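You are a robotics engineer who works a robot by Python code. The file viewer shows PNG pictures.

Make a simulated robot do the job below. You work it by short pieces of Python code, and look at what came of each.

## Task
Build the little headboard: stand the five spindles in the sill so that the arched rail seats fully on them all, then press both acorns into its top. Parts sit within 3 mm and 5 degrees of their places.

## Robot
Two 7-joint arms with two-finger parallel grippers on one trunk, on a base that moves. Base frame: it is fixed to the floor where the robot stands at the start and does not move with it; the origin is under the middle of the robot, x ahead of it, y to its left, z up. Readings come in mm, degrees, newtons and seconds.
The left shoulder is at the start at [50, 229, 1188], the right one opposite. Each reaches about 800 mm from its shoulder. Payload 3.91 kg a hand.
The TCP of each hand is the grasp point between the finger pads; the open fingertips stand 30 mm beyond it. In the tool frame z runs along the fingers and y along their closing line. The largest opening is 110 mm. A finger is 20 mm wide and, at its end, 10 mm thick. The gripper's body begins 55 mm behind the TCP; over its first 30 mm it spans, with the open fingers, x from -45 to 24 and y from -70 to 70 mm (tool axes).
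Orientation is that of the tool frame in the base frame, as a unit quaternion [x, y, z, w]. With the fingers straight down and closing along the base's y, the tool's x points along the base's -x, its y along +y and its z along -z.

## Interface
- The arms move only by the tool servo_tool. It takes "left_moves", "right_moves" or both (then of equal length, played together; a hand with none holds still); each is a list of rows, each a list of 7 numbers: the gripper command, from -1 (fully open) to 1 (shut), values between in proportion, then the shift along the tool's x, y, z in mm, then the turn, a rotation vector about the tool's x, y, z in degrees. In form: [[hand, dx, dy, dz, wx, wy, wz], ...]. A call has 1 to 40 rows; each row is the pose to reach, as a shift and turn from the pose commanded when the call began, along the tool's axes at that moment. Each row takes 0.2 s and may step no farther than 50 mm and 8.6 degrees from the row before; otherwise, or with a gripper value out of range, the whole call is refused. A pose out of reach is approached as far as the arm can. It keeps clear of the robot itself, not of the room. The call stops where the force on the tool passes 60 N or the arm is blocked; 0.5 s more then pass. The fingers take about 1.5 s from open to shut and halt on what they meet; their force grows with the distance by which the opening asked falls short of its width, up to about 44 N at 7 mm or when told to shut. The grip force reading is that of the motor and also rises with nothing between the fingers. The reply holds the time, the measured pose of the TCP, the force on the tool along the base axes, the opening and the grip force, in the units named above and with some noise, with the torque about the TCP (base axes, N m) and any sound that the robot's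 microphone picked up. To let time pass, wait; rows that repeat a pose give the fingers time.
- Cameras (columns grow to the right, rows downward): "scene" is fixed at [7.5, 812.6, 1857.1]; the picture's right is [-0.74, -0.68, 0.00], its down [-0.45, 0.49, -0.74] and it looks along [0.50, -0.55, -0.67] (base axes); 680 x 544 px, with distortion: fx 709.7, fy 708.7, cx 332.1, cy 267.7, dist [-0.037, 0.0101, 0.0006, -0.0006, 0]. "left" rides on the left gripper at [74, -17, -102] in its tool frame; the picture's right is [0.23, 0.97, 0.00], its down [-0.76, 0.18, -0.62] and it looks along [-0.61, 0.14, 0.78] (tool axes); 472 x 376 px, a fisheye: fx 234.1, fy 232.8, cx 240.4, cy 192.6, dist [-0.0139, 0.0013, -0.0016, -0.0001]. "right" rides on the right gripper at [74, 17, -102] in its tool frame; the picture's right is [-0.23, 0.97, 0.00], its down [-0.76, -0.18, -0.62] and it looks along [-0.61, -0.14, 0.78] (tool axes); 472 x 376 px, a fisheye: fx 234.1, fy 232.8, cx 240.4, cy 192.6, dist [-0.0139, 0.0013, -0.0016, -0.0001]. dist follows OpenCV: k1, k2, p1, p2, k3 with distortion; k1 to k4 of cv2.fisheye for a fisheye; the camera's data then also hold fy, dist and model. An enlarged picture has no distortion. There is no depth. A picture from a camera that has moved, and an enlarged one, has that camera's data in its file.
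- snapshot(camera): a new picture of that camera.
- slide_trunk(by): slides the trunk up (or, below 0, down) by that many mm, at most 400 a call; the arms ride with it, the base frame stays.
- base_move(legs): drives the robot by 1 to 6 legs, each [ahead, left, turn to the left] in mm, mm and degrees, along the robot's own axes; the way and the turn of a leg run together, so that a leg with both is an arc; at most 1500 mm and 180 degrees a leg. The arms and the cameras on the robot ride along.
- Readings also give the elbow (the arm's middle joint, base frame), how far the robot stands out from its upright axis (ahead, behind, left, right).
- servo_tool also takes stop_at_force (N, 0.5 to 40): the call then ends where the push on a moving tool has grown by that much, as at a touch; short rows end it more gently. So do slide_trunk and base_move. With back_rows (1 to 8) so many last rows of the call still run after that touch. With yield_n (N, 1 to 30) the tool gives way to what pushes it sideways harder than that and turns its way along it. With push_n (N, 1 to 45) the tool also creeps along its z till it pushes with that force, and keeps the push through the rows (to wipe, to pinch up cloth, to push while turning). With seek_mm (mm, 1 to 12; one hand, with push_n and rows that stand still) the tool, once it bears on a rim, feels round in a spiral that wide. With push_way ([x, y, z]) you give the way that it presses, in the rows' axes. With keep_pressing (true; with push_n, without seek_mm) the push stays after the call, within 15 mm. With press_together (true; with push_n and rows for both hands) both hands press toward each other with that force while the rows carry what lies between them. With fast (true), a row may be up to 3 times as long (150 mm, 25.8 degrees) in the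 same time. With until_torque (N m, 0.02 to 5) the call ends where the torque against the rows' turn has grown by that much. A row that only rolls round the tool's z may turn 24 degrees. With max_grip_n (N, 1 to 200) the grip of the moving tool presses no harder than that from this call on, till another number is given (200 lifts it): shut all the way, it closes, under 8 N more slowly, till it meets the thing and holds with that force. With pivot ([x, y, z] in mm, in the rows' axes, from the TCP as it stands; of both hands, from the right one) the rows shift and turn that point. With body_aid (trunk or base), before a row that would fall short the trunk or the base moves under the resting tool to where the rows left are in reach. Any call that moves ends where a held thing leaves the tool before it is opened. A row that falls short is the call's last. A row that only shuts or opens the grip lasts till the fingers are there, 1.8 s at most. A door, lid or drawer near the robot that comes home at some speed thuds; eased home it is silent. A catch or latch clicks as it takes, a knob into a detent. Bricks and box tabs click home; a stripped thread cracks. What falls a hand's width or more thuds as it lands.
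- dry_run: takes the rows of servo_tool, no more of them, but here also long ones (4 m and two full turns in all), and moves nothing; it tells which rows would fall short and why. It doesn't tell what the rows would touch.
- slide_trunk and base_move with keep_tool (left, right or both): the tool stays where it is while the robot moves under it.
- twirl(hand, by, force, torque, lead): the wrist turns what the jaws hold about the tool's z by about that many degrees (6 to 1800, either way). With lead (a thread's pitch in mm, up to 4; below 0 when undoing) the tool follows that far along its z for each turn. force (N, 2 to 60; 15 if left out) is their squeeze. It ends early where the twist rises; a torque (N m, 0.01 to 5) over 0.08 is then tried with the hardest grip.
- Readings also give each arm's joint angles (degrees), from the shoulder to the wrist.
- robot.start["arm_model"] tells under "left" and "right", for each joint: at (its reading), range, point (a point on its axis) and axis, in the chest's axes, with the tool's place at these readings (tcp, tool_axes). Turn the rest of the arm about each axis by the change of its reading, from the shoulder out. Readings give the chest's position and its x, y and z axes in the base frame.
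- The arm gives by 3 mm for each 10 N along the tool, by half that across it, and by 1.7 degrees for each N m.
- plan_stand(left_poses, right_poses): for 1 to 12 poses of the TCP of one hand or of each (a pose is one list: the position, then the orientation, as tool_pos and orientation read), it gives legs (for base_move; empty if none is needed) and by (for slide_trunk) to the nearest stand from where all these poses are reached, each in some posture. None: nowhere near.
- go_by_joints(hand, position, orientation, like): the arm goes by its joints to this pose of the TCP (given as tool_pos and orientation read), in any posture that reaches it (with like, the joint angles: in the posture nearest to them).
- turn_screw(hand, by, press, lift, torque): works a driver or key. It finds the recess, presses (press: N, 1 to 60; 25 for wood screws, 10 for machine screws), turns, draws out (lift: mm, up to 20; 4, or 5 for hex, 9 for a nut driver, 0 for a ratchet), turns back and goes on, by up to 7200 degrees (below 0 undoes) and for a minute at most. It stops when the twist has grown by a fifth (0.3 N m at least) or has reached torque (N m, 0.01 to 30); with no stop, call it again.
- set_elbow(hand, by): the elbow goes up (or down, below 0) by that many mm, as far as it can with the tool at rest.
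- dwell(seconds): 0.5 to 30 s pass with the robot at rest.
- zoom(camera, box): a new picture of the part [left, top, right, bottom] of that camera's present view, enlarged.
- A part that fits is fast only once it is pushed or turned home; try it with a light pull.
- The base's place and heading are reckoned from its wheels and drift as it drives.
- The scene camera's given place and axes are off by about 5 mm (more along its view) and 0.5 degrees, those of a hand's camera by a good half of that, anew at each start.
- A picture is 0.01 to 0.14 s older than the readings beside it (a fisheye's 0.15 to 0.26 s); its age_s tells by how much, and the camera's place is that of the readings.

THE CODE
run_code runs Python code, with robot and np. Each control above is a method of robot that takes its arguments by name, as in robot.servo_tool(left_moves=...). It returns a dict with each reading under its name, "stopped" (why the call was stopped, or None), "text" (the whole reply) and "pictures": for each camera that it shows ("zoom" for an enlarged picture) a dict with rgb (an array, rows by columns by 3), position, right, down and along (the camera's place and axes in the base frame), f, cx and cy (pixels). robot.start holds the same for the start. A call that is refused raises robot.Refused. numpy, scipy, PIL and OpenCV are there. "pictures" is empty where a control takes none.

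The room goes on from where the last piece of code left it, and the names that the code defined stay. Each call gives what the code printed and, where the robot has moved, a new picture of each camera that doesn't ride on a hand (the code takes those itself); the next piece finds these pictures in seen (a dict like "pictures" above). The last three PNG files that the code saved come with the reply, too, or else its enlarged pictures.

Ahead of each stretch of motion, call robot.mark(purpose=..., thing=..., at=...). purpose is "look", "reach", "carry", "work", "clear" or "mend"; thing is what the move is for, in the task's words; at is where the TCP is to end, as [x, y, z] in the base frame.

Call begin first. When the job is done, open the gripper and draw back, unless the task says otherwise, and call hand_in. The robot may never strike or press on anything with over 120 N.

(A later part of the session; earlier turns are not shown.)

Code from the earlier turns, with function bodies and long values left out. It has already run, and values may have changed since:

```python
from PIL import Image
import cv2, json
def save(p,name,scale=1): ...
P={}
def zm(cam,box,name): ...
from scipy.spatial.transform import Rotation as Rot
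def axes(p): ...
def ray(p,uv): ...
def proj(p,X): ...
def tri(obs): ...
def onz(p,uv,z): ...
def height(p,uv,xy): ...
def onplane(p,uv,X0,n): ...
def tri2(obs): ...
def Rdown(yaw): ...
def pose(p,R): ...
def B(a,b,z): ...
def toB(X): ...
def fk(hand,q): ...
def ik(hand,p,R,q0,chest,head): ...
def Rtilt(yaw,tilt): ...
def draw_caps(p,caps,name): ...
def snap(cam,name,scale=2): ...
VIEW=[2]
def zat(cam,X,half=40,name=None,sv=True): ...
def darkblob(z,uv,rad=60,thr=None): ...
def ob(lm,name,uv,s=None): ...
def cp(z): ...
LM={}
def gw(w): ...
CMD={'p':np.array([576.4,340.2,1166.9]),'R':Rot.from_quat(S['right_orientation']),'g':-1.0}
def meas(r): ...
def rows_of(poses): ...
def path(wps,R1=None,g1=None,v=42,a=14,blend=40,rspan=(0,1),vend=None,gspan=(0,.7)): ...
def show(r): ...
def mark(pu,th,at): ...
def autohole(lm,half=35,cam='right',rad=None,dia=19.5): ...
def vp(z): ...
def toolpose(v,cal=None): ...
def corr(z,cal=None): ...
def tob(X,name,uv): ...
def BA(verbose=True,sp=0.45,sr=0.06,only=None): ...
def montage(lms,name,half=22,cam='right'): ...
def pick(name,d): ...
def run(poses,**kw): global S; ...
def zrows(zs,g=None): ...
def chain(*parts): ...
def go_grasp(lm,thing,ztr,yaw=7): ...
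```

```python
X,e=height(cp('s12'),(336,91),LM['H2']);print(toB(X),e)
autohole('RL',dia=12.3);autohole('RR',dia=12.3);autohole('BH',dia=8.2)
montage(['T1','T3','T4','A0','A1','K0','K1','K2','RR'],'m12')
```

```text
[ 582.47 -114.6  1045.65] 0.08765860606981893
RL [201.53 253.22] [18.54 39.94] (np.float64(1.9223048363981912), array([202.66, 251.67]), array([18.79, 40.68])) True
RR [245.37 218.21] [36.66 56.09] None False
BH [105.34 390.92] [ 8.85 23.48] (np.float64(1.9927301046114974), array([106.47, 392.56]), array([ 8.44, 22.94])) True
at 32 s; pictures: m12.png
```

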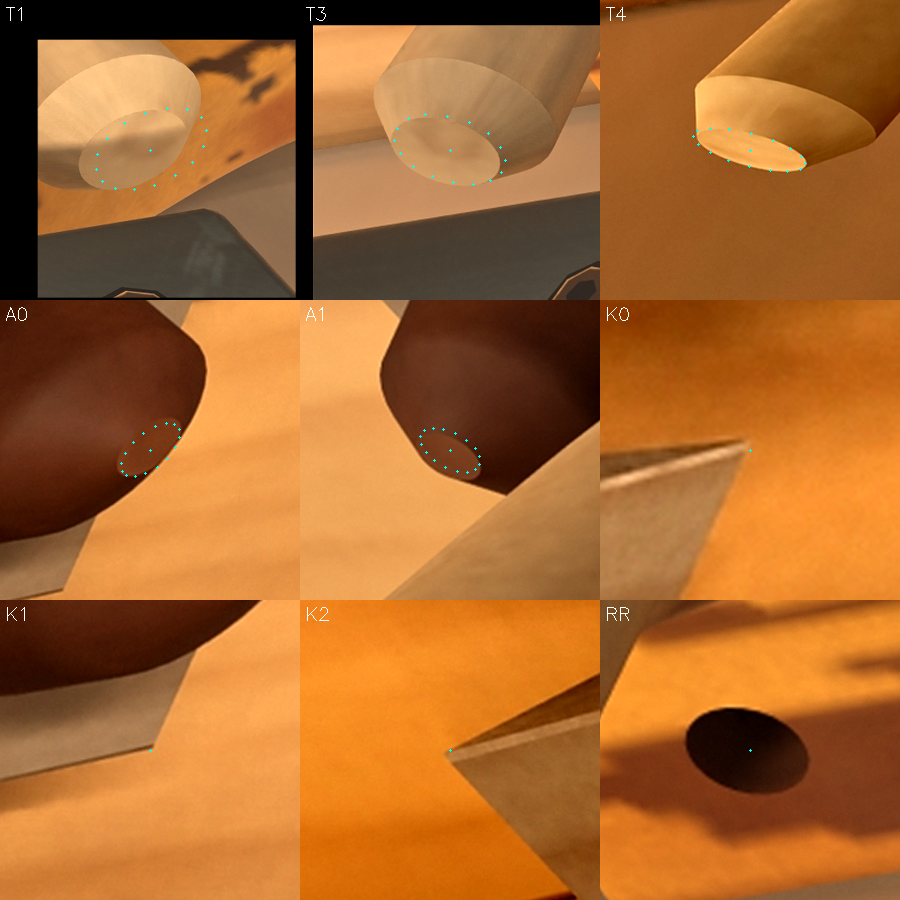

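```python
pick('m12',{'T1':(132,149),'T3':(446,150),'T4':(752,150),'A0':(149,447),'A1':(450,455),'K0':(745,445),'K1':(151,746),'K2':(448,756),'RR':(747,751)})
BA(only='TARH')
p,R=toolpose(VIEW[0]);print(toB(p-CMD['p']),toB(np.degrees((R*CMD['R'].inv()).as_rotvec())))
CMD['p']=CMD['p']+0.7*(p-CMD['p'])
def carry_to(hl,thing,via,yaw=7,up=80):
    g=CMD['p'].copy();h=LM[hl];zs=g[2]+6.0;tgt=np.r_[h[:2],zs+48]
    mark('carry',thing,np.r_[h[:2],zs])
    ps=path([g+[0,0,up]]+[B(a,b,g[2]+dz) for a,b,dz in via]+[tgt+[0,0,18],tgt],Rdown(yaw),blend=[32]+[45]*len(via)+[30],v=38,a=10,rspan=(.25,.9))
    d=robot.dry_run(right_moves=rows_of(ps+[(np.r_[h[:2],zs-5],Rdown(yaw),1)]))['text'];print(len(ps),d);assert d.startswith('every row')
    run(ps);v=VIEW[0]
    snap('right',f'r{v}');zat('scene',h+[0,0,25],45,f's{v}');zat('right',h,35,f'z{v}')
    return zs
zs=carry_to('H1','middle-length spindle',[(720,55,80)])
```

```text
scene [-2.52 -3.74 -3.98 -0.08 -0.38 -0.42] [2.55 1.9  2.15 0.08 0.12 0.1 ]
right [-2.72  0.25  0.1   0.03  0.06 -0.07] [0.48 0.36 0.67 0.11 0.08 0.08]
('v', 4) [-0.23 -0.57 -1.08 -0.04  0.02 -0.11] 
('v', 5) [ 0.25  0.13  0.2   0.01 -0.02 -0.01] 
('v', 13) [-0.05  0.29  0.05  0.01 -0.01 -0.06] 
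A0 [792.03 281.84 873.24] [0.65 0.46 0.87]
A1 [ 796.14 -136.11  873.47] [1.   1.31 1.39]
H0 [584.24  74.37 844.39] [0.63 0.55 0.92]
H1 [583.51 -20.32 844.4 ] [0.63 0.56 0.92]
H2 [ 582.31 -114.84  844.44] [0.67 0.61 0.93]
H3 [ 582.05 -209.53  844.4 ] [0.75 0.76 0.94]
H4 [ 581.19 -304.07  844.4 ] [0.86 0.97 0.95]
RL [902.21 346.86 841.84] [0.84 0.61 1.01]
RR [900.75 -72.47 841.68] [1.05 0.86 1.25]
T0 [ 792.62  211.83 1039.53] [0.61 0.39 0.83]
T1 [793.57 141.82 982.92] [0.53 0.38 0.75]
T2 [ 794.4    72.14 1008.48] [0.62 0.59 0.83]
T3 [795.06   2.24 982.66] [0.68 0.6  0.85]
T4 [ 795.94  -67.61 1008.21] [0.72 0.76 0.81]
rms 0.6079111154675038 [('K0', 'scene', 0, 1.8), ('K1', 'scene', 0, 1.5), ('T0', 'right', 1, 1.4), ('T4', 'right', 3, 1.4)]
tool res [0.9  0.53 0.66 0.4  1.08 0.95 1.26 1.12 0.94]
[-0.69  0.44 -2.59] [-0.03 -0.01  0.24]
12 every row is in reach
t 34.8 B [ 583.26  -20.98 1015.5 ] err [-0.25 -0.66  0.52] rerr [0.   0.   0.22] F [-0.77 -0.51 -0.3 ] M [ 0.03 -0.01  0.01] w 30.1 44.2 chest [192.6, 180.3, 1188.4]
  q [88.9, 77.4, -84.4, 138.2, -86.8, 93.2, -101.8]
  > right joints allow a turn about the tool's z of: [270.0, -70.0]
at 35 s; pictures: scene, r14.png, s14.png, z14.png
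```

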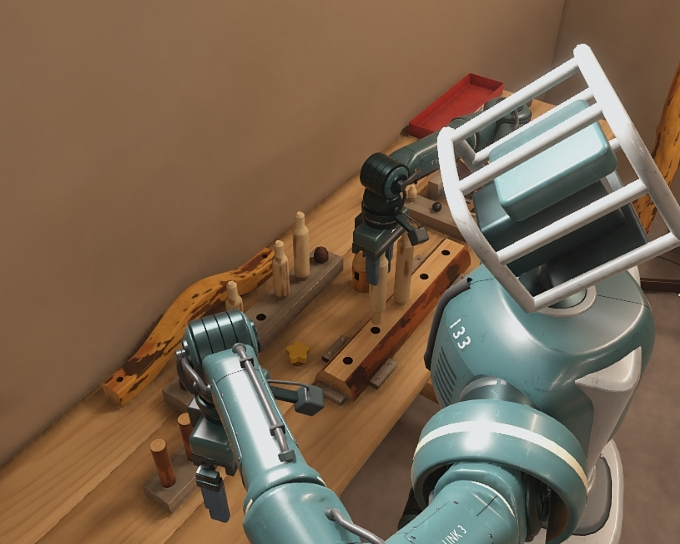

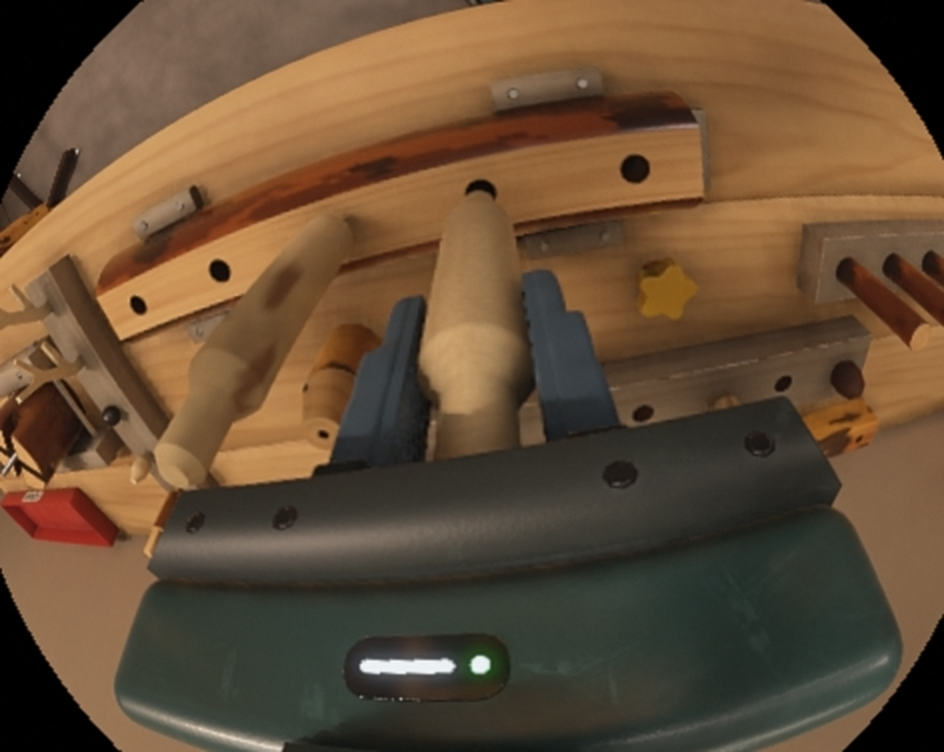

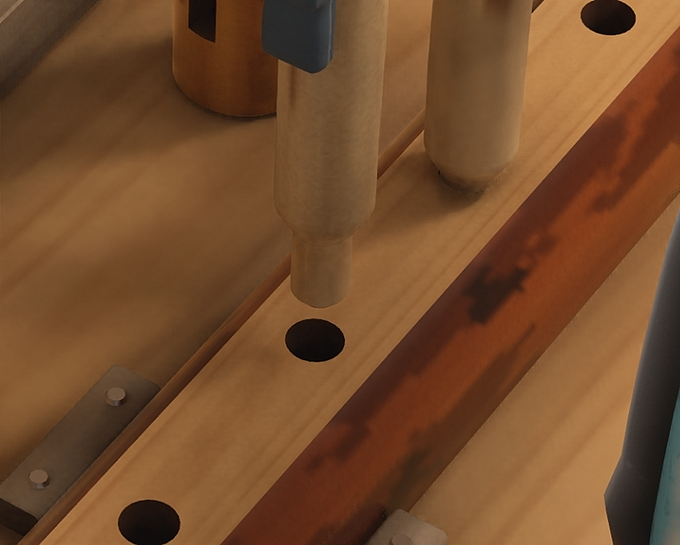

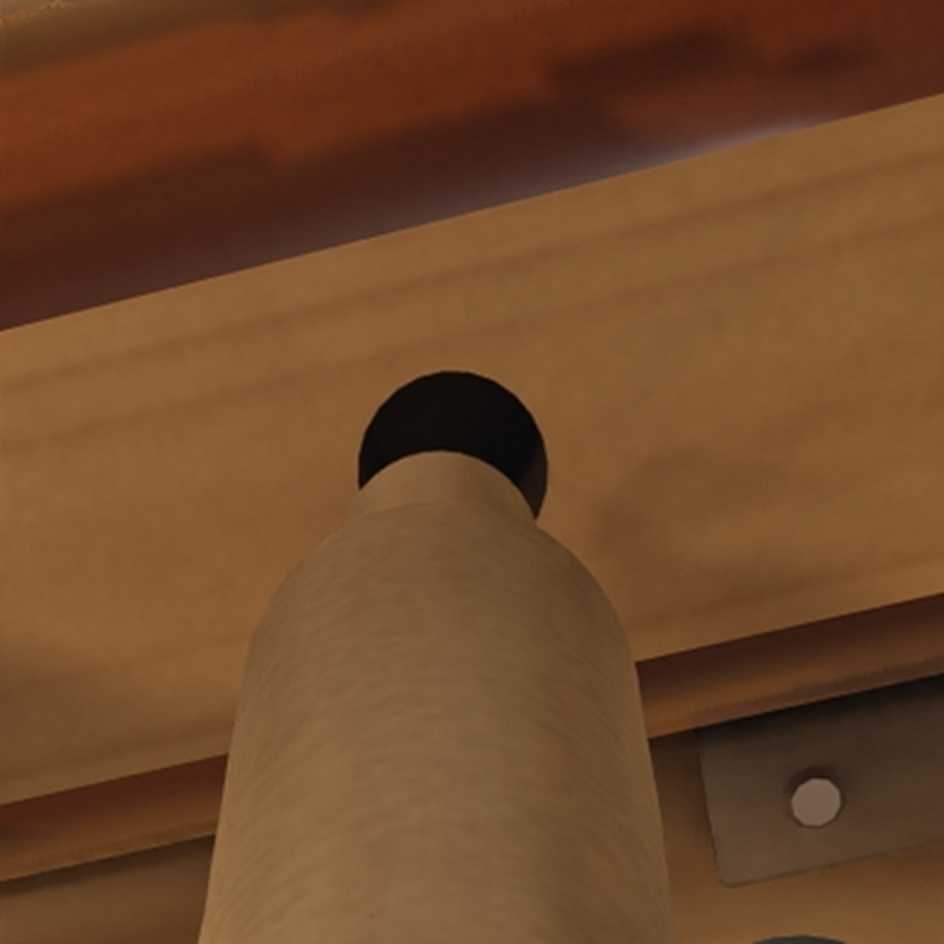

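```python
def offset(hl,holepx,tenpx,spx,others):
    v=VIEW[0]
    for l in others: autohole(l)
    ob(hl,f'z{v}',holepx);BA(only='H')
    X,e=tri([(cp(f's{v}'),spx),(cp(f'z{v}'),(np.array(tenpx)+.5)/2-.5)]);p,R=toolpose(v)
    d=X-LM[hl];print('tenon',toB(X),e,'off',toB(d),'tool',toB(p),'in hand',toB(X-p),'cmd err',toB(p-CMD['p']),toB(np.degrees((R*CMD['R'].inv()).as_rotvec())))
    return d
d=offset('H1',(453.5,466),(440,550),(320,286),['H0','H3','H4'])
LM['S2']=B(582.4,-114.7,1045.6);ob('S2','s12',(336,91))
montage(['S2','A0','K0'],'m14',30)
```

```text
H0 [203.09 260.13] [76.44 97.59] (np.float64(5.3741268453952635), array([200.09, 255.68]), array([74.46, 95.31])) True
H3 [267.61 253.03] [52.25 78.85] (np.float64(5.041413690276521), array([270.58, 248.96]), array([50.64, 76.53])) True
H4 [278.38 254.27] [33.8  61.69] (np.float64(4.652994217444545), array([281.97, 251.32]), array([32.59, 59.63])) True
scene [-3.61 -3.38 -4.1  -0.05 -0.44 -0.46] [2.54 1.86 2.11 0.08 0.12 0.09]
right [-2.65  0.33  0.19 -0.02  0.03 -0.03] [0.48 0.36 0.67 0.11 0.08 0.08]
('v', 5) [ 0.03  0.04 -0.23 -0.   -0.    0.01] 
('v', 13) [-0.06  0.28 -0.05  0.02 -0.01 -0.06] 
('v', 14) [ 0.33 -0.02  1.14 -0.02 -0.02 -0.03] 
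H0 [584.44  74.16 843.53] [0.6  0.48 0.89]
H1 [583.34 -20.34 843.57] [0.59 0.47 0.89]
H2 [ 582.31 -114.99  843.61] [0.64 0.55 0.9 ]
H3 [ 582.06 -209.77  843.53] [0.69 0.68 0.91]
H4 [ 581.16 -304.43  843.53] [0.79 0.9  0.91]
rms 0.6529607413245411 [('K0', 'scene', 0, 1.7), ('K1', 'scene', 0, 1.5), ('T0', 'right', 1, 1.4), ('T4', 'right', 3, 1.4)]
tool res [0.88 0.52 0.7  0.43 1.09 0.97 1.23 1.13 0.97]
tenon [583.64 -21.84 867.61] [0.25 0.25] off [ 0.3  -1.5  24.03] tool [ 583.44  -21.14 1016.14] in hand [   0.2    -0.7  -148.53] cmd err [-0.08 -0.82  1.15] [-0.05 -0.    0.2 ]
at 35 s; pictures: m14.png
```

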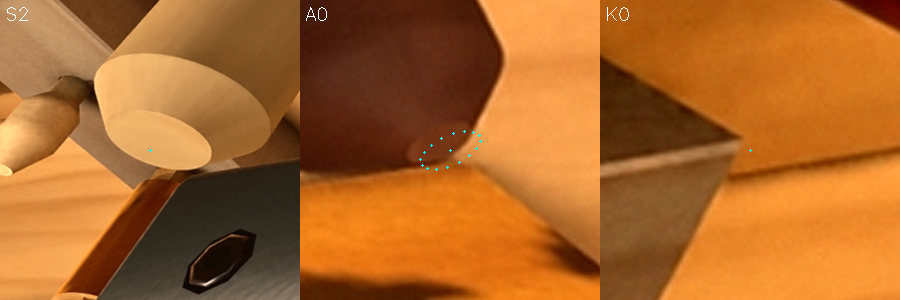

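```python
pick('m14',{'S2':(158,140),'A0':(437,147),'K0':(738,143)})
CMD['R']=Rot.from_rotvec(np.radians([0,0,0.2]))*CMD['R']
def insert(d,thing):
    t=CMD['p']-np.r_[d[:2],0];zs=CMD['p'][2]-d[2]-25.5
    mark('carry',thing,np.r_[t[:2],zs])
    ps=path([t-[0,0,10],np.r_[t[:2],zs-6]],v=5,a=5,blend=4)
    r=run(ps,stop_at_force=10);z=meas(r)[0][2];print('expected',zs,'got',z)
    assert abs(z-zs)<2.6
    mark('clear',thing,CMD['p']+[0,0,100])
    run(zrows([CMD['p'][2]],gw(58)))
insert(d,'middle-length spindle')
g0=go_grasp('T4','middle-length spindle',(1085,1082))
zat('scene',(LM['H2']+LM['H1'])/2+[0,0,100],60,'sa');snap('right','ra')
```

```text
t 37.8 B [583.52 -19.   966.4 ] err [ 0.31 -0.18  0.  ] rerr [-0.01 -0.11  0.14] F [ 0.63 -0.58  0.8 ] M [-0.02 -0.01  0.01] w 30.1 44.2 chest [192.4, 180.4, 1188.3]
  q [81.8, 77.0, -88.5, 137.9, -96.2, 87.1, -101.6]
  > right joints allow a turn about the tool's z of: [270.0, -70.0]
  > stopped in row 12 (right hand): the force on the tool changed by as much as was asked; the commanded pose now lies on the row's line, as far along as the tool got
expected 965.4494953148943 got 966.4
t 38.5 B [583.4  -19.08 966.4 ] err [ 0.19 -0.27  0.  ] rerr [-0.01 -0.11  0.14] F [ 0.31  0.06 -0.8 ] M [ 0.02 -0.02  0.  ] w 58.4 0.1 chest [192.5, 180.3, 1188.4]
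  q [81.8, 76.9, -88.5, 137.9, -96.2, 87.1, -101.6]
  > right_mean force: [0.23, 0.28, 0.08]
  > right joints allow a turn about the tool's z of: [270.0, -70.0]
15 every row is in reach
t 42.4 B [794.63 -68.53 964.2 ] err [-1.15 -0.83  2.13] rerr [-0.01 -0.11 -0.23] F [ 0.07  1.3  -0.2 ] M [0.07 0.   0.02] w 30.7 43.8 chest [192.6, 180.3, 1188.4]
  q [80.9, 62.4, -83.5, 87.7, -94.1, 88.3, -137.1]
  > right joints allow a turn about the tool's z of: [310.0, -30.0]
at 42 s; pictures: scene, sa.png, ra.png
```

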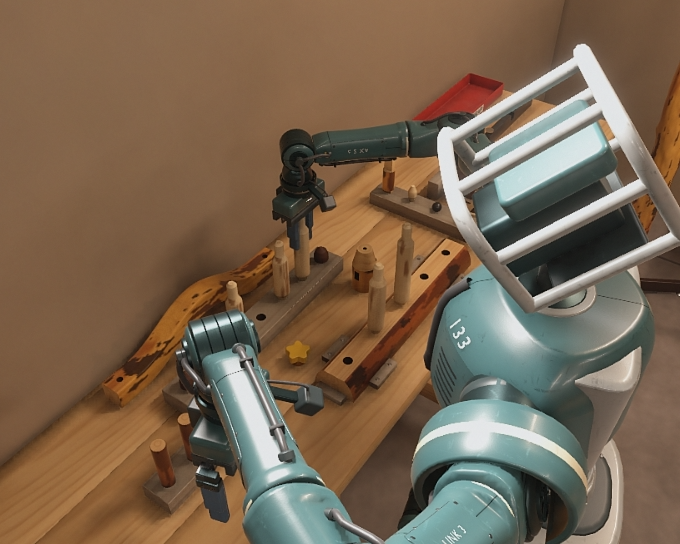

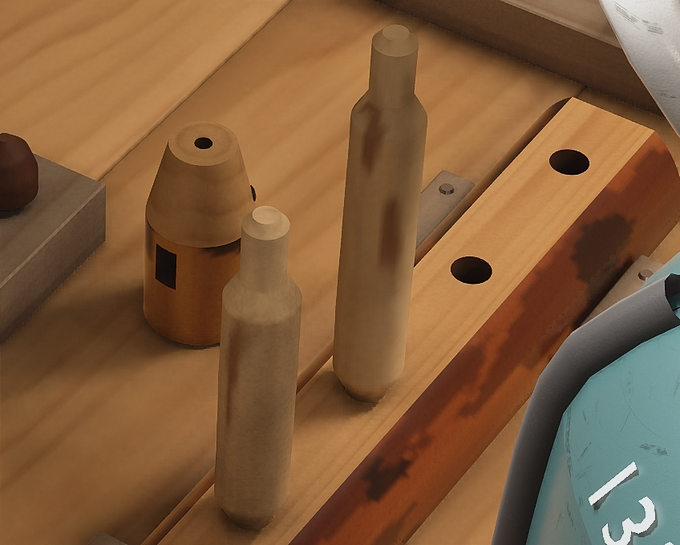

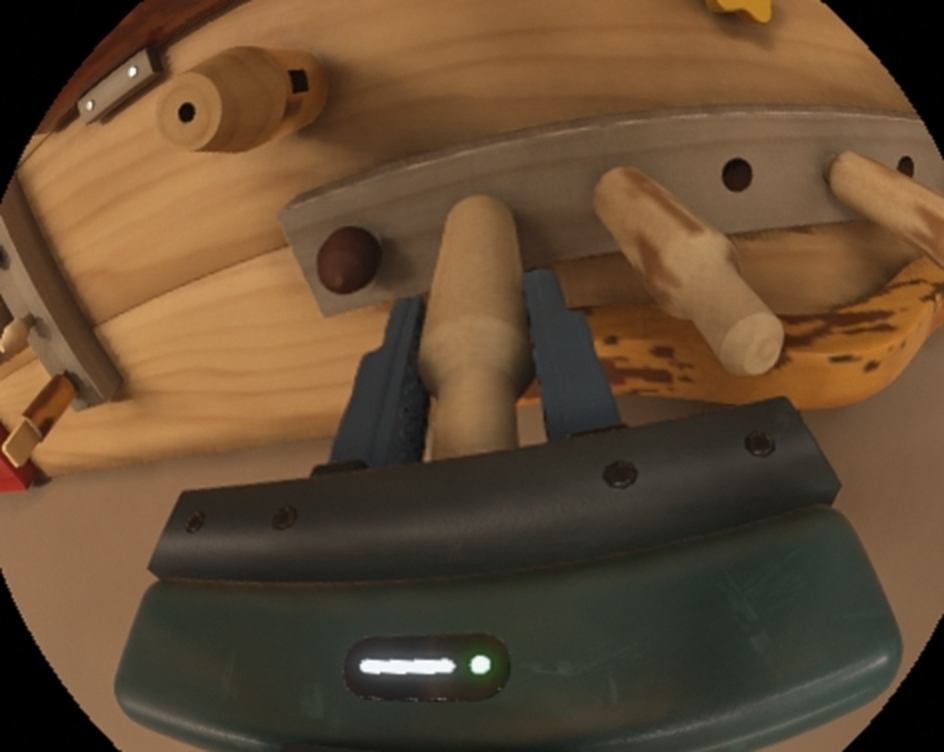

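```python
X,e=height(cp('sa'),(265,215),LM['H1']);print('S1',toB(X),e)
autohole('BH',dia=8.2)
montage(['T3','A1','K2'],'m17')
CMD['p']=CMD['p']+B(-.3,-.4,1.0);CMD['R']=Rot.from_rotvec(np.radians([0,-.06,-0.1]))*CMD['R']
zs=carry_to('H3','middle-length spindle',[(630,-180,128)],yaw=0,up=132)
Image.open('m17.png').save('m17b.png')
```

```text
S1 [ 583.75  -20.1  1014.97] 0.47846207887753145
BH [289.54 285.04] [33.12 56.34] (np.float64(2.387967829311878), array([287.18, 284.66]), array([33.65, 57.71])) True
15 every row is in reach
t 45.8 B [ 581.85 -209.83 1017.6 ] err [-0.21 -0.07  0.53] rerr [ 0.11 -0.01  0.46] F [-0.27  0.24 -0.5 ] M [-0.03  0.    0.02] w 30.7 43.4 chest [192.7, 178.7, 1185.2]
  q [91.2, 112.3, -86.1, 128.8, -87.1, 94.0, -139.0]
  > right joints allow a turn about the tool's z of: [310.0, -30.0]
at 46 s; pictures: scene, s18.png, z18.png, m17b.png
```

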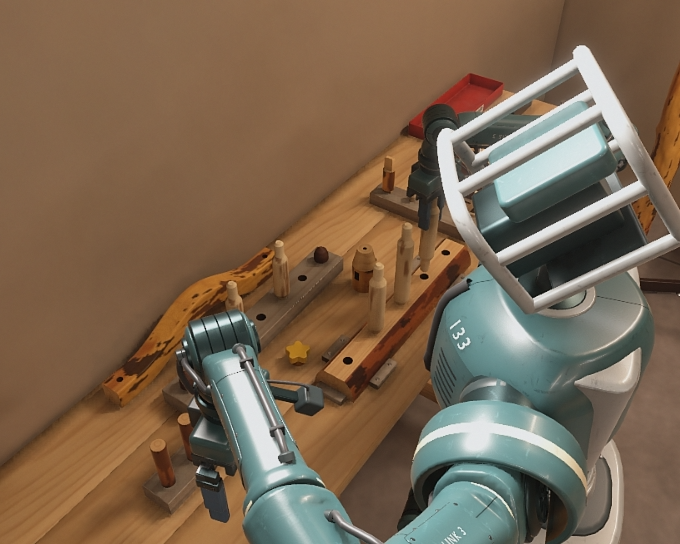

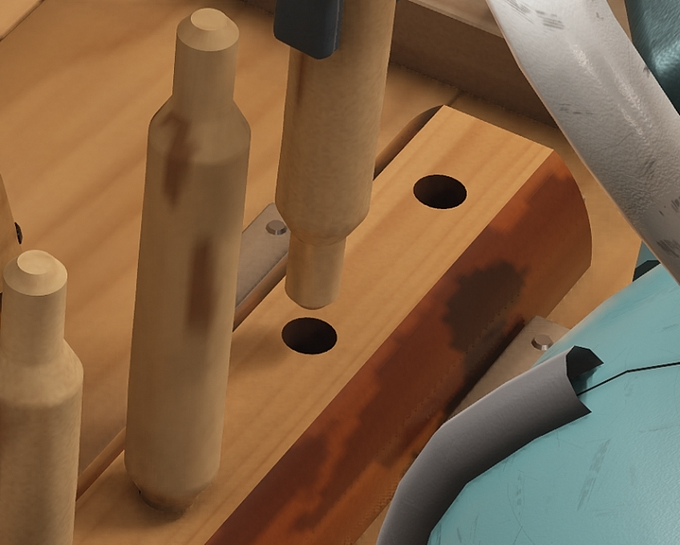

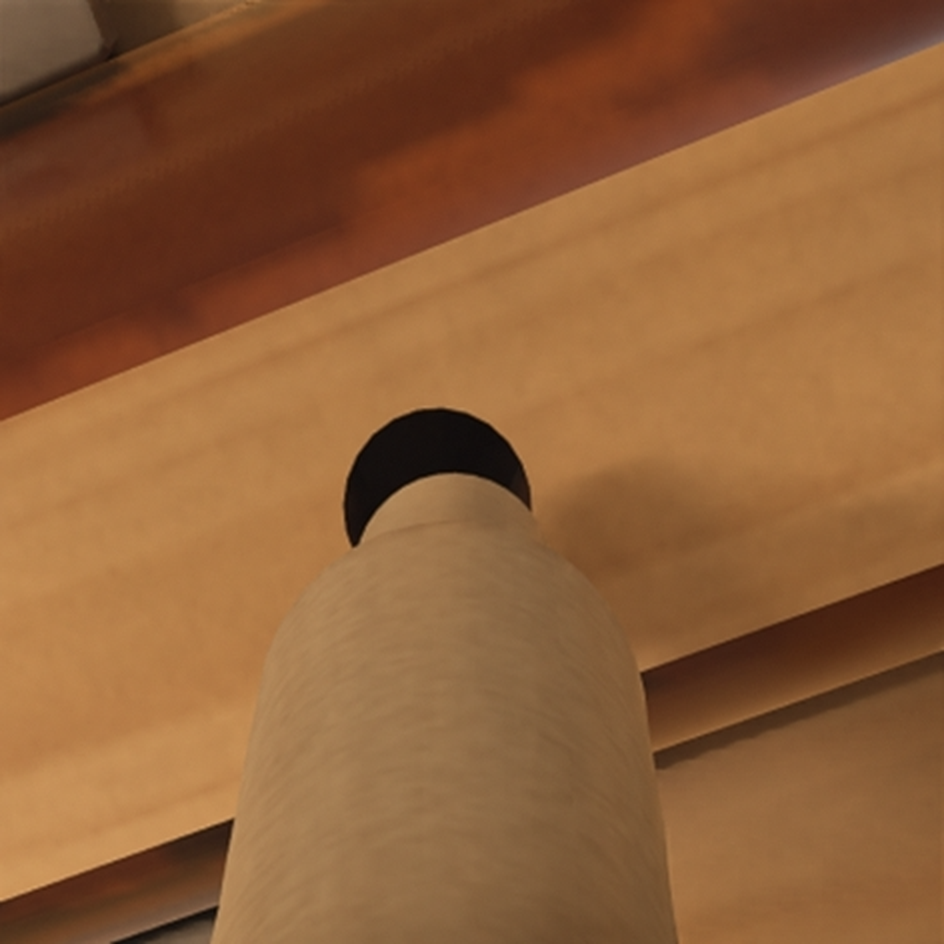

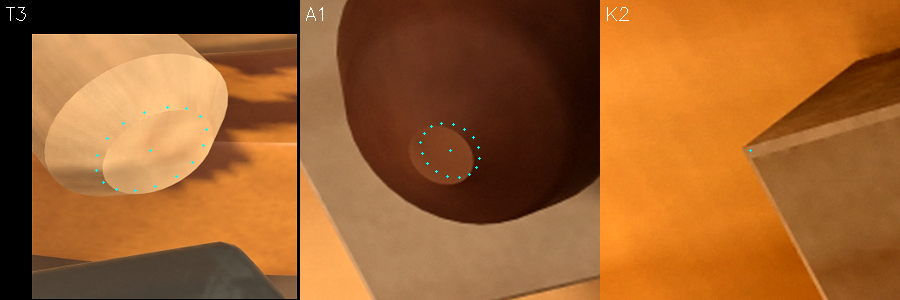

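```python
pick('m17',{'T3':(156,152),'A1':(441,155),'K2':(747,152)})
d=offset('H3',(437.5,502),(451,572),(313,286),['H4'])
assert np.linalg.norm(d[:2])<4
insert(d,'middle-length spindle')
g0=go_grasp('T3','short spindle',(1105,1075))
zat('scene',LM['H2']+[0,0,100],65,'sb');snap('right','rb')
```

```text
H4 [250.41 248.85] [79.24 96.72] (np.float64(9.25410124007431), array([242.65, 253.9 ]), array([77.55, 94.94])) True
scene [-4.17 -2.3  -4.52 -0.11 -0.46 -0.46] [2.26 1.62 2.02 0.07 0.12 0.08]
right [-2.46  0.38  0.07 -0.06  0.04 -0.05] [0.47 0.35 0.67 0.1  0.06 0.06]
('v', 14) [ 0.13 -0.3   1.87  0.01 -0.04 -0.02] 
('v', 17) [ 0.1  -0.04 -0.29 -0.   -0.01  0.01] 
('v', 18) [ 0.03  0.82 -0.23  0.05  0.   -0.03] 
H0 [584.38  74.13 843.59] [0.57 0.43 0.86]
H1 [583.33 -20.58 843.6 ] [0.56 0.42 0.87]
H2 [ 582.35 -115.41  843.63] [0.59 0.48 0.88]
H3 [ 582.02 -210.4   843.57] [0.6  0.57 0.88]
H4 [ 581.56 -305.55  843.51] [0.65 0.73 0.89]
rms 0.6836067850567851 [('K0', 'scene', 0, 2.0), ('K1', 'scene', 0, 1.6), ('H4', 'right', 18, 1.5), ('T4', 'right', 3, 1.4)]
tool res [0.88 0.54 0.68 0.42 1.06 1.06 1.24 1.17 1.01]
tenon [ 582.05 -209.15  867.78] [0.13 0.13] off [ 0.04  1.25 24.22] tool [ 582.59 -210.42 1017.23] in hand [  -0.54    1.27 -149.45] cmd err [ 0.53 -0.65  0.16] [ 0.18 -0.06  0.3 ]
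t 48.8 B [ 582.74 -210.75  970.3 ] err [0.72 0.26 0.  ] rerr [0.24 0.08 0.23] F [-1.77  1.13  1.3 ] M [ 0.08  0.12 -0.01] w 30.6 43.7 chest [192.5, 178.9, 1185.1]
  q [86.5, 112.2, -93.0, 128.4, -92.5, 84.2, -139.3]
  > right joints allow a turn about the tool's z of: [310.0, -30.0]
  > stopped in row 12 (right hand): the force on the tool changed by as much as was asked; the commanded pose now lies on the row's line, as far along as the tool got
expected 967.3516305683556 got 970.3
Traceback (most recent call last):
  File "code42", line 5, in <module>
    insert(d,'middle-length spindle')
    ~~~~~~^^^^^^^^^^^^^^^^^^^^^^^^^^^
  File "code40", line 9, in insert
    assert abs(z-zs)<2.6
           ^^^^^^^^^^^^^
AssertionError
at 49 s; pictures: scene, 257_zoom.png
```

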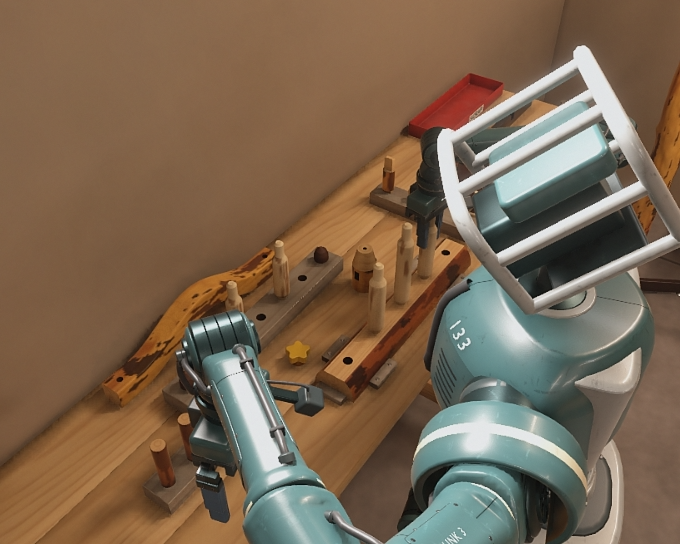

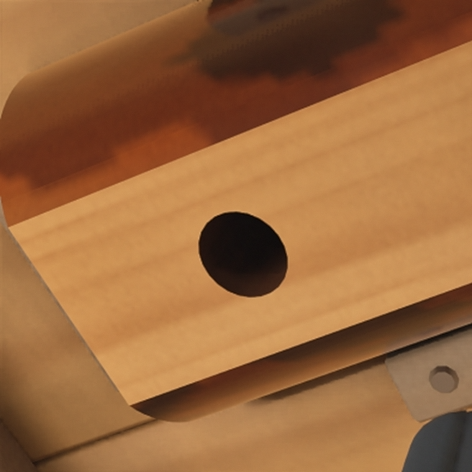

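```python
zat('scene',LM['H3']+[0,0,25],45,'s19')
z=snap('right','r19');print(z['position'])
def crop(nm,X,hw=65,hh=55,k=3):
    uv=proj(cp(nm),X);M=np.array([[k,0,k*(hw-uv[0])],[0,k,k*(hh-uv[1])]],float)
    return cv2.warpAffine(P[nm]['rgb'],M,(2*hw*k,2*hh*k),flags=cv2.INTER_CUBIC)
Image.fromarray(np.hstack([crop('s19',LM['H3']),crop('s19',LM['H2']),crop('s6',LM['H2'])])).save('cmp.png')
```

```text
[ 532.  -120.8 1070.5]
at 49 s; pictures: s19.png, r19.png, cmp.png
```

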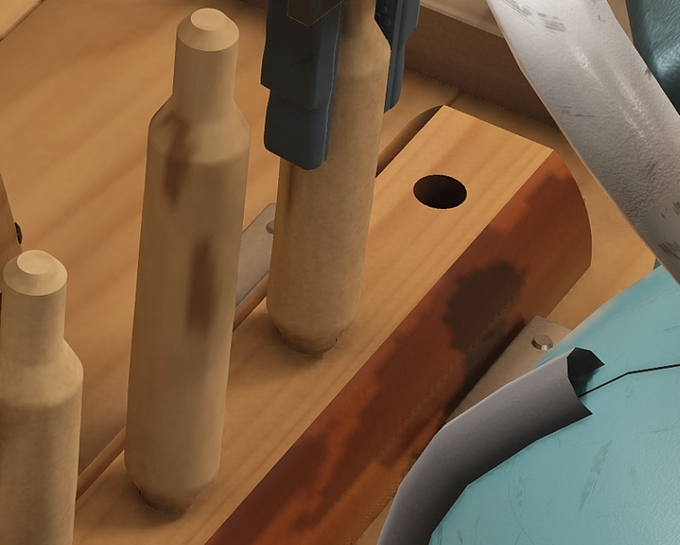

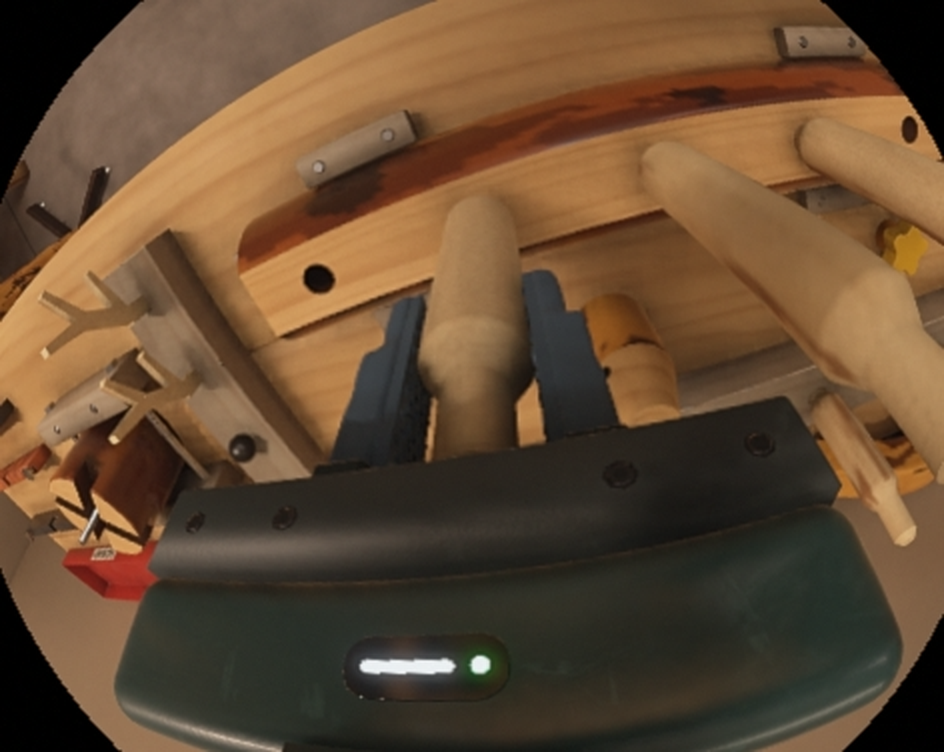

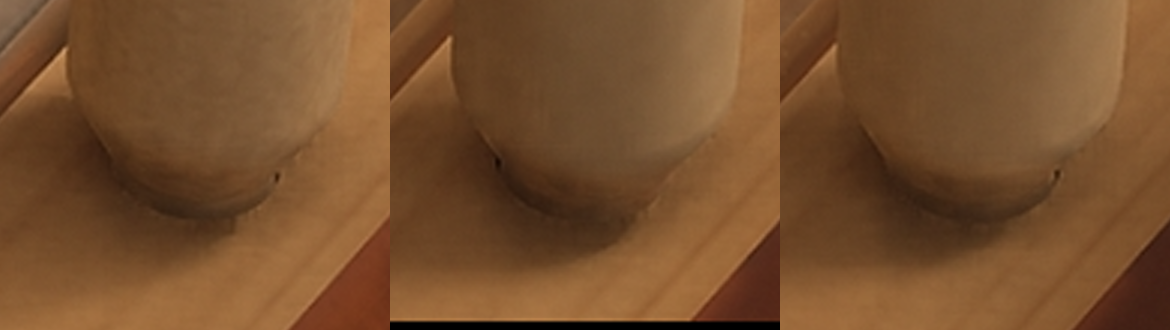

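```python
autohole('H4')
CMD['p'][2]=968.7
mark('clear','middle-length spindle',CMD['p']+[0,0,100])
run(zrows([CMD['p'][2]],gw(58)))
g0=go_grasp('T3','short spindle',(1105,1075))
zat('scene',LM['H2']+[0,0,100],65,'sb');snap('right','rb')
```

```text
H4 [247.95 243.14] [ 87.19 111.24] (np.float64(3.0704318379790827), array([248.25, 246.2 ]), array([ 85.74, 109.27])) True
t 49.4 B [ 582.56 -211.44  969.  ] err [ 0.53 -0.43  0.3 ] rerr [-0.13 -0.1   0.34] F [ 0.06 -0.31  0.  ] M [-0.03 -0.01 -0.01] w 58.2 0.1 chest [192.7, 178.7, 1185.1]
  q [86.3, 112.2, -93.1, 128.8, -93.2, 84.0, -138.9]
  > right_mean force: [-0.45, 0.13, 0.24]
  > right joints allow a turn about the tool's z of: [310.0, -30.0]
18 every row is in reach
t 54.0 B [794.48   1.87 938.2 ] err [-0.31 -0.62  1.21] rerr [ 0.23 -0.02  0.11] F [-1.41  0.79  0.  ] M [0.12 0.08 0.01] w 30.4 43.8 chest [192.6, 178.8, 1185.1]
  q [76.9, 53.0, -81.3, 86.5, -97.7, 87.7, -129.4]
  > right joints allow a turn about the tool's z of: [300.0, -40.0]
at 54 s; pictures: scene, sb.png, rb.png
```

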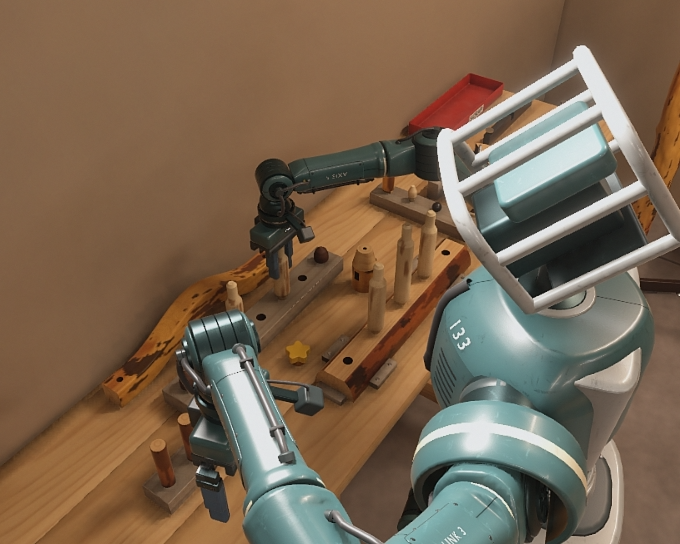

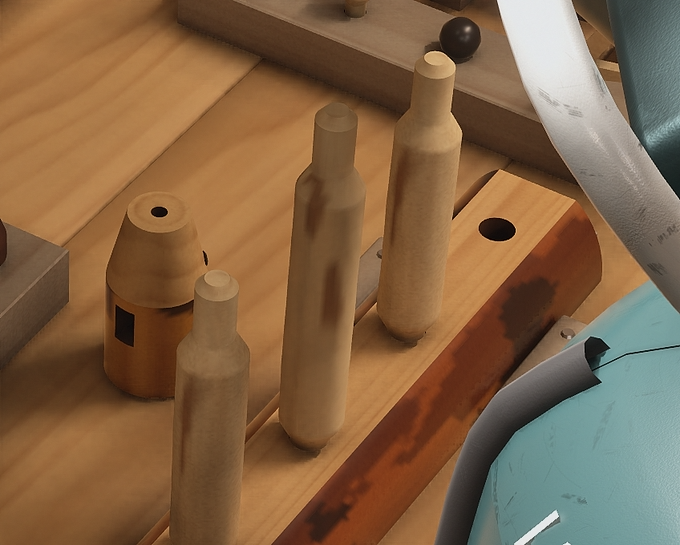

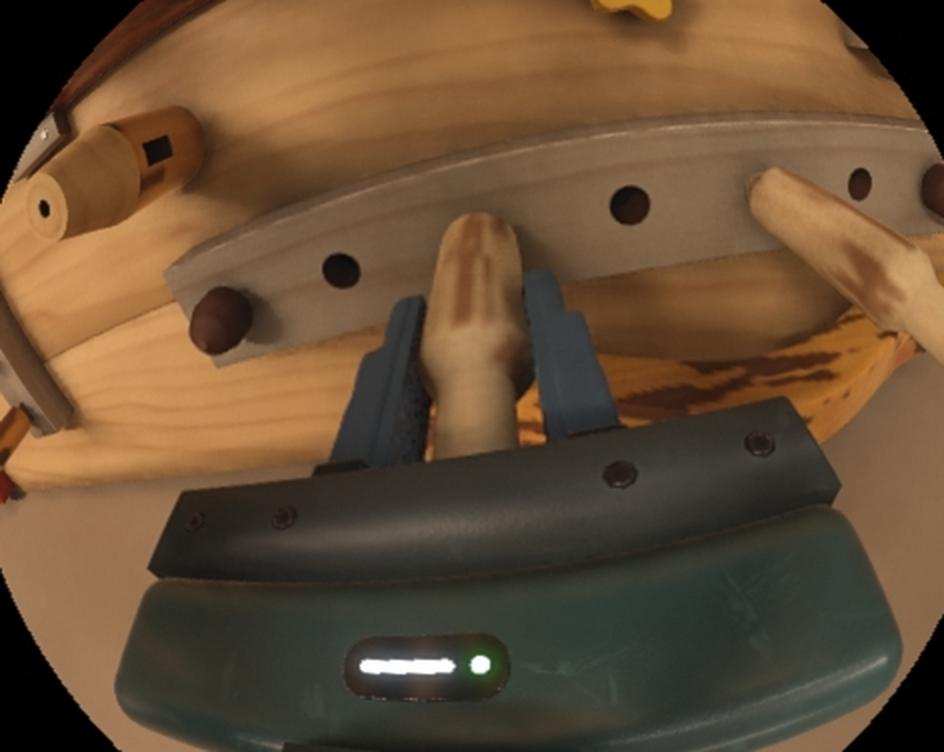

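```python
X,e=height(cp('sb'),(436,58),LM['H3']);print('S3',toB(X),e)
autohole('BH',dia=8.2)
montage(['A1','K2'],'m21')
CMD['p']=CMD['p']+B(0,-.4,.5);CMD['R']=Rot.from_rotvec(np.radians([0,-.03,0.15]))*CMD['R']
zs=carry_to('H4','short spindle',[(650,-270,128)],yaw=-10,up=132)
Image.open('m21.png').save('m21b.png')
```

```text
S3 [ 582.05 -210.38 1014.49] 0.03407955065219137
BH [158.35 385.28] [12.71 30.08] (np.float64(2.8455875977963214), array([158.4 , 388.13]), array([12.41, 29.95])) True
18 every row is in reach
t 58.0 B [ 580.63 -304.35  990.9 ] err [-0.93  1.21 -0.59] rerr [ 0.11 -0.02 -0.33] F [0.06 0.5  0.3 ] M [ 0.02 -0.    0.03] w 30.4 43.9 chest [192.3, 181.3, 1185.5]
  q [85.9, 119.3, -88.5, 115.9, -88.9, 87.2, -148.6]
  > right joints allow a turn about the tool's z of: [320.0, -20.0]
at 58 s; pictures: scene, s22.png, z22.png, m21b.png
```

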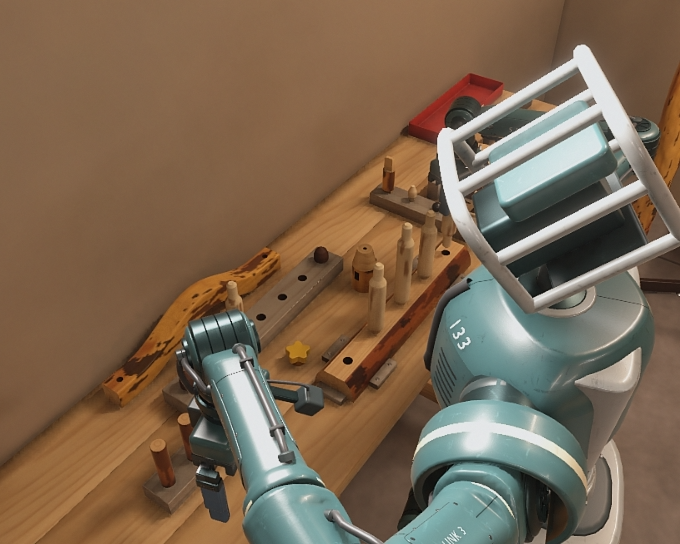

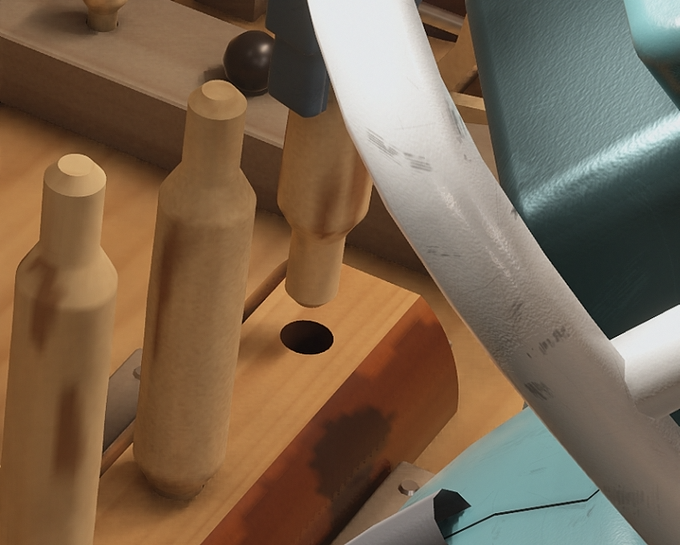

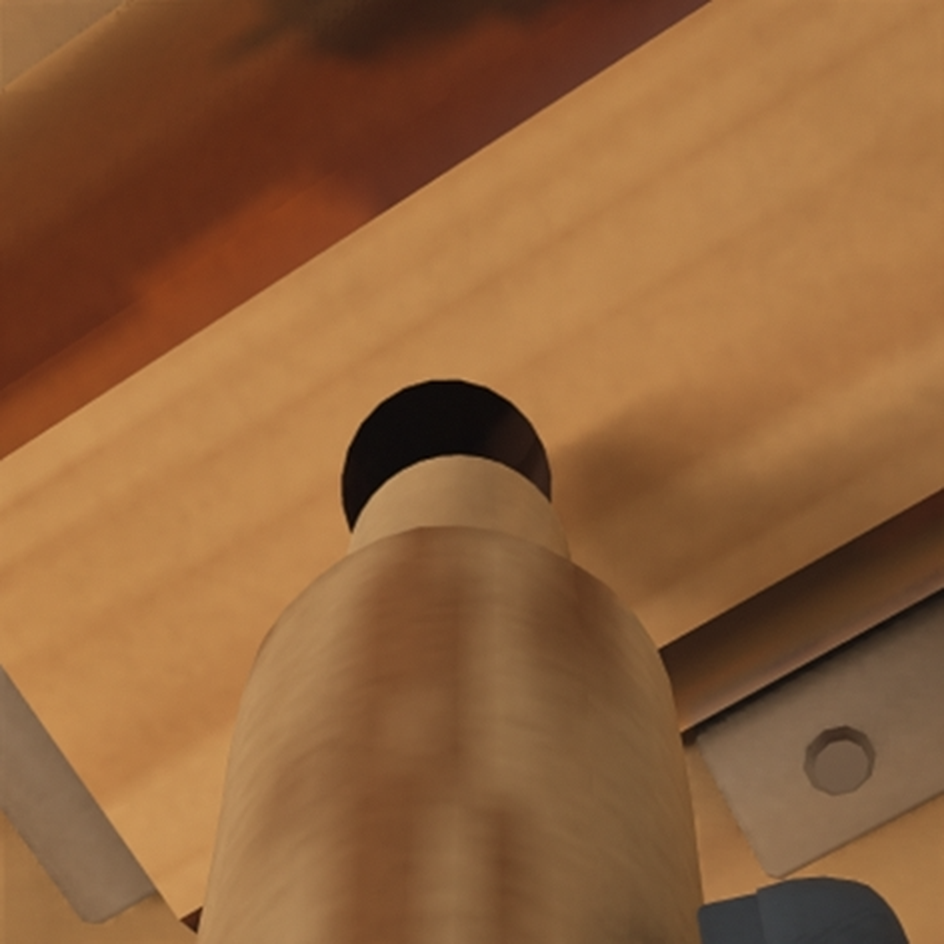

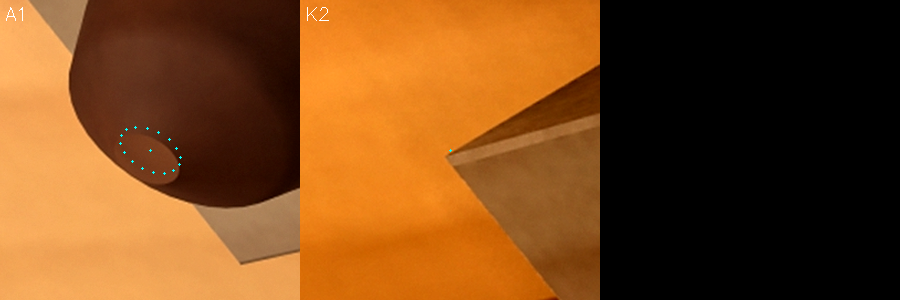

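```python
pick('m21',{'A1':(147,159),'K2':(450,159)})
d=offset('H4',(446.5,484),(460,569),(312.5,283),[])
assert np.linalg.norm(d[:2])<4
insert(d,'short spindle')
g0=go_grasp('T1','short spindle',(1112,1080))
zat('scene',LM['H2']+[0,0,100],65,'sc');snap('right','rc')
```

```text
scene [-4.85 -1.95 -5.01 -0.11 -0.52 -0.47] [2.2  1.53 1.99 0.07 0.11 0.07]
right [-2.31  0.49  0.07 -0.11  0.02 -0.03] [0.46 0.35 0.68 0.1  0.06 0.06]
('v', 19) [-0.58  0.04 -0.2   0.01  0.02 -0.01] 
('v', 21) [-0.52  0.25 -0.3   0.01  0.01 -0.02] 
('v', 22) [ 0.61  0.04  0.13  0.   -0.02  0.  ] 
H0 [584.52  74.13 843.63] [0.57 0.42 0.85]
H1 [583.45 -20.59 843.65] [0.55 0.39 0.85]
H2 [ 582.44 -115.43  843.68] [0.57 0.43 0.87]
H3 [ 582.08 -210.45  843.61] [0.56 0.46 0.86]
H4 [ 581.59 -305.65  843.56] [0.58 0.53 0.87]
rms 0.6763461734719707 [('K0', 'scene', 0, 2.0), ('K1', 'scene', 0, 1.6), ('T4', 'right', 3, 1.4), ('H4', 'right', 18, 1.4)]
tool res [0.84 0.53 0.72 0.41 1.04 1.07 1.21 1.18 1.07]
tenon [ 581.3  -304.17  869.75] [0.09 0.09] off [-0.29  1.48 26.19] tool [ 581.7  -305.14  990.74] in hand [  -0.4     0.97 -120.99] cmd err [ 0.14  0.42 -0.76] [ 0.16  0.01 -0.22]
t 61.1 B [ 580.25 -305.81  944.2 ] err [-1.61  1.22  0.  ] rerr [0.3  0.29 0.02] F [-0.17  1.03  1.7 ] M [0.11 0.1  0.02] w 30.4 43.7 chest [192.4, 180.3, 1187.1]
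  q [85.0, 117.8, -97.5, 114.3, -92.4, 78.3, -148.7]
  > right joints allow a turn about the tool's z of: [320.0, -20.0]
  > stopped in row 13 (right hand): the force on the tool changed by as much as was asked; the commanded pose now lies on the row's line, as far along as the tool got
expected 939.8039976267436 got 944.2
Traceback (most recent call last):
  File "code46", line 5, in <module>
    insert(d,'short spindle')
    ~~~~~~^^^^^^^^^^^^^^^^^^^
  File "code40", line 9, in insert
    assert abs(z-zs)<2.6
           ^^^^^^^^^^^^^
AssertionError
at 61 s; pictures: scene
```

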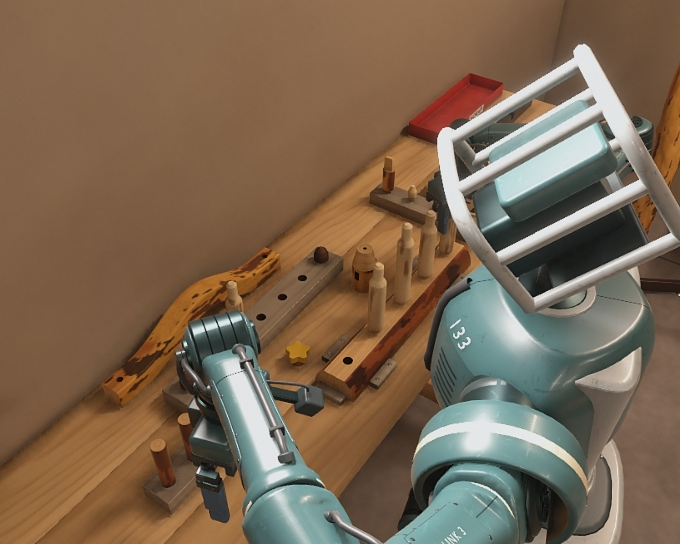

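```python
zat('scene',LM['H4']+[0,0,25],45,'s23')
z=snap('right','r23');print(z['position'],zs)
Image.fromarray(np.hstack([crop('s23',LM['H4']),crop('s23',LM['H3']),crop('s22',LM['H4']+[0,0,35]),crop('s18',LM['H3']+[0,0,35])])).save('cmp.png')
```

```text
[ 546.9 -201.8 1045.3] 943.4906211471241
at 61 s; pictures: s23.png, r23.png, cmp.png
```

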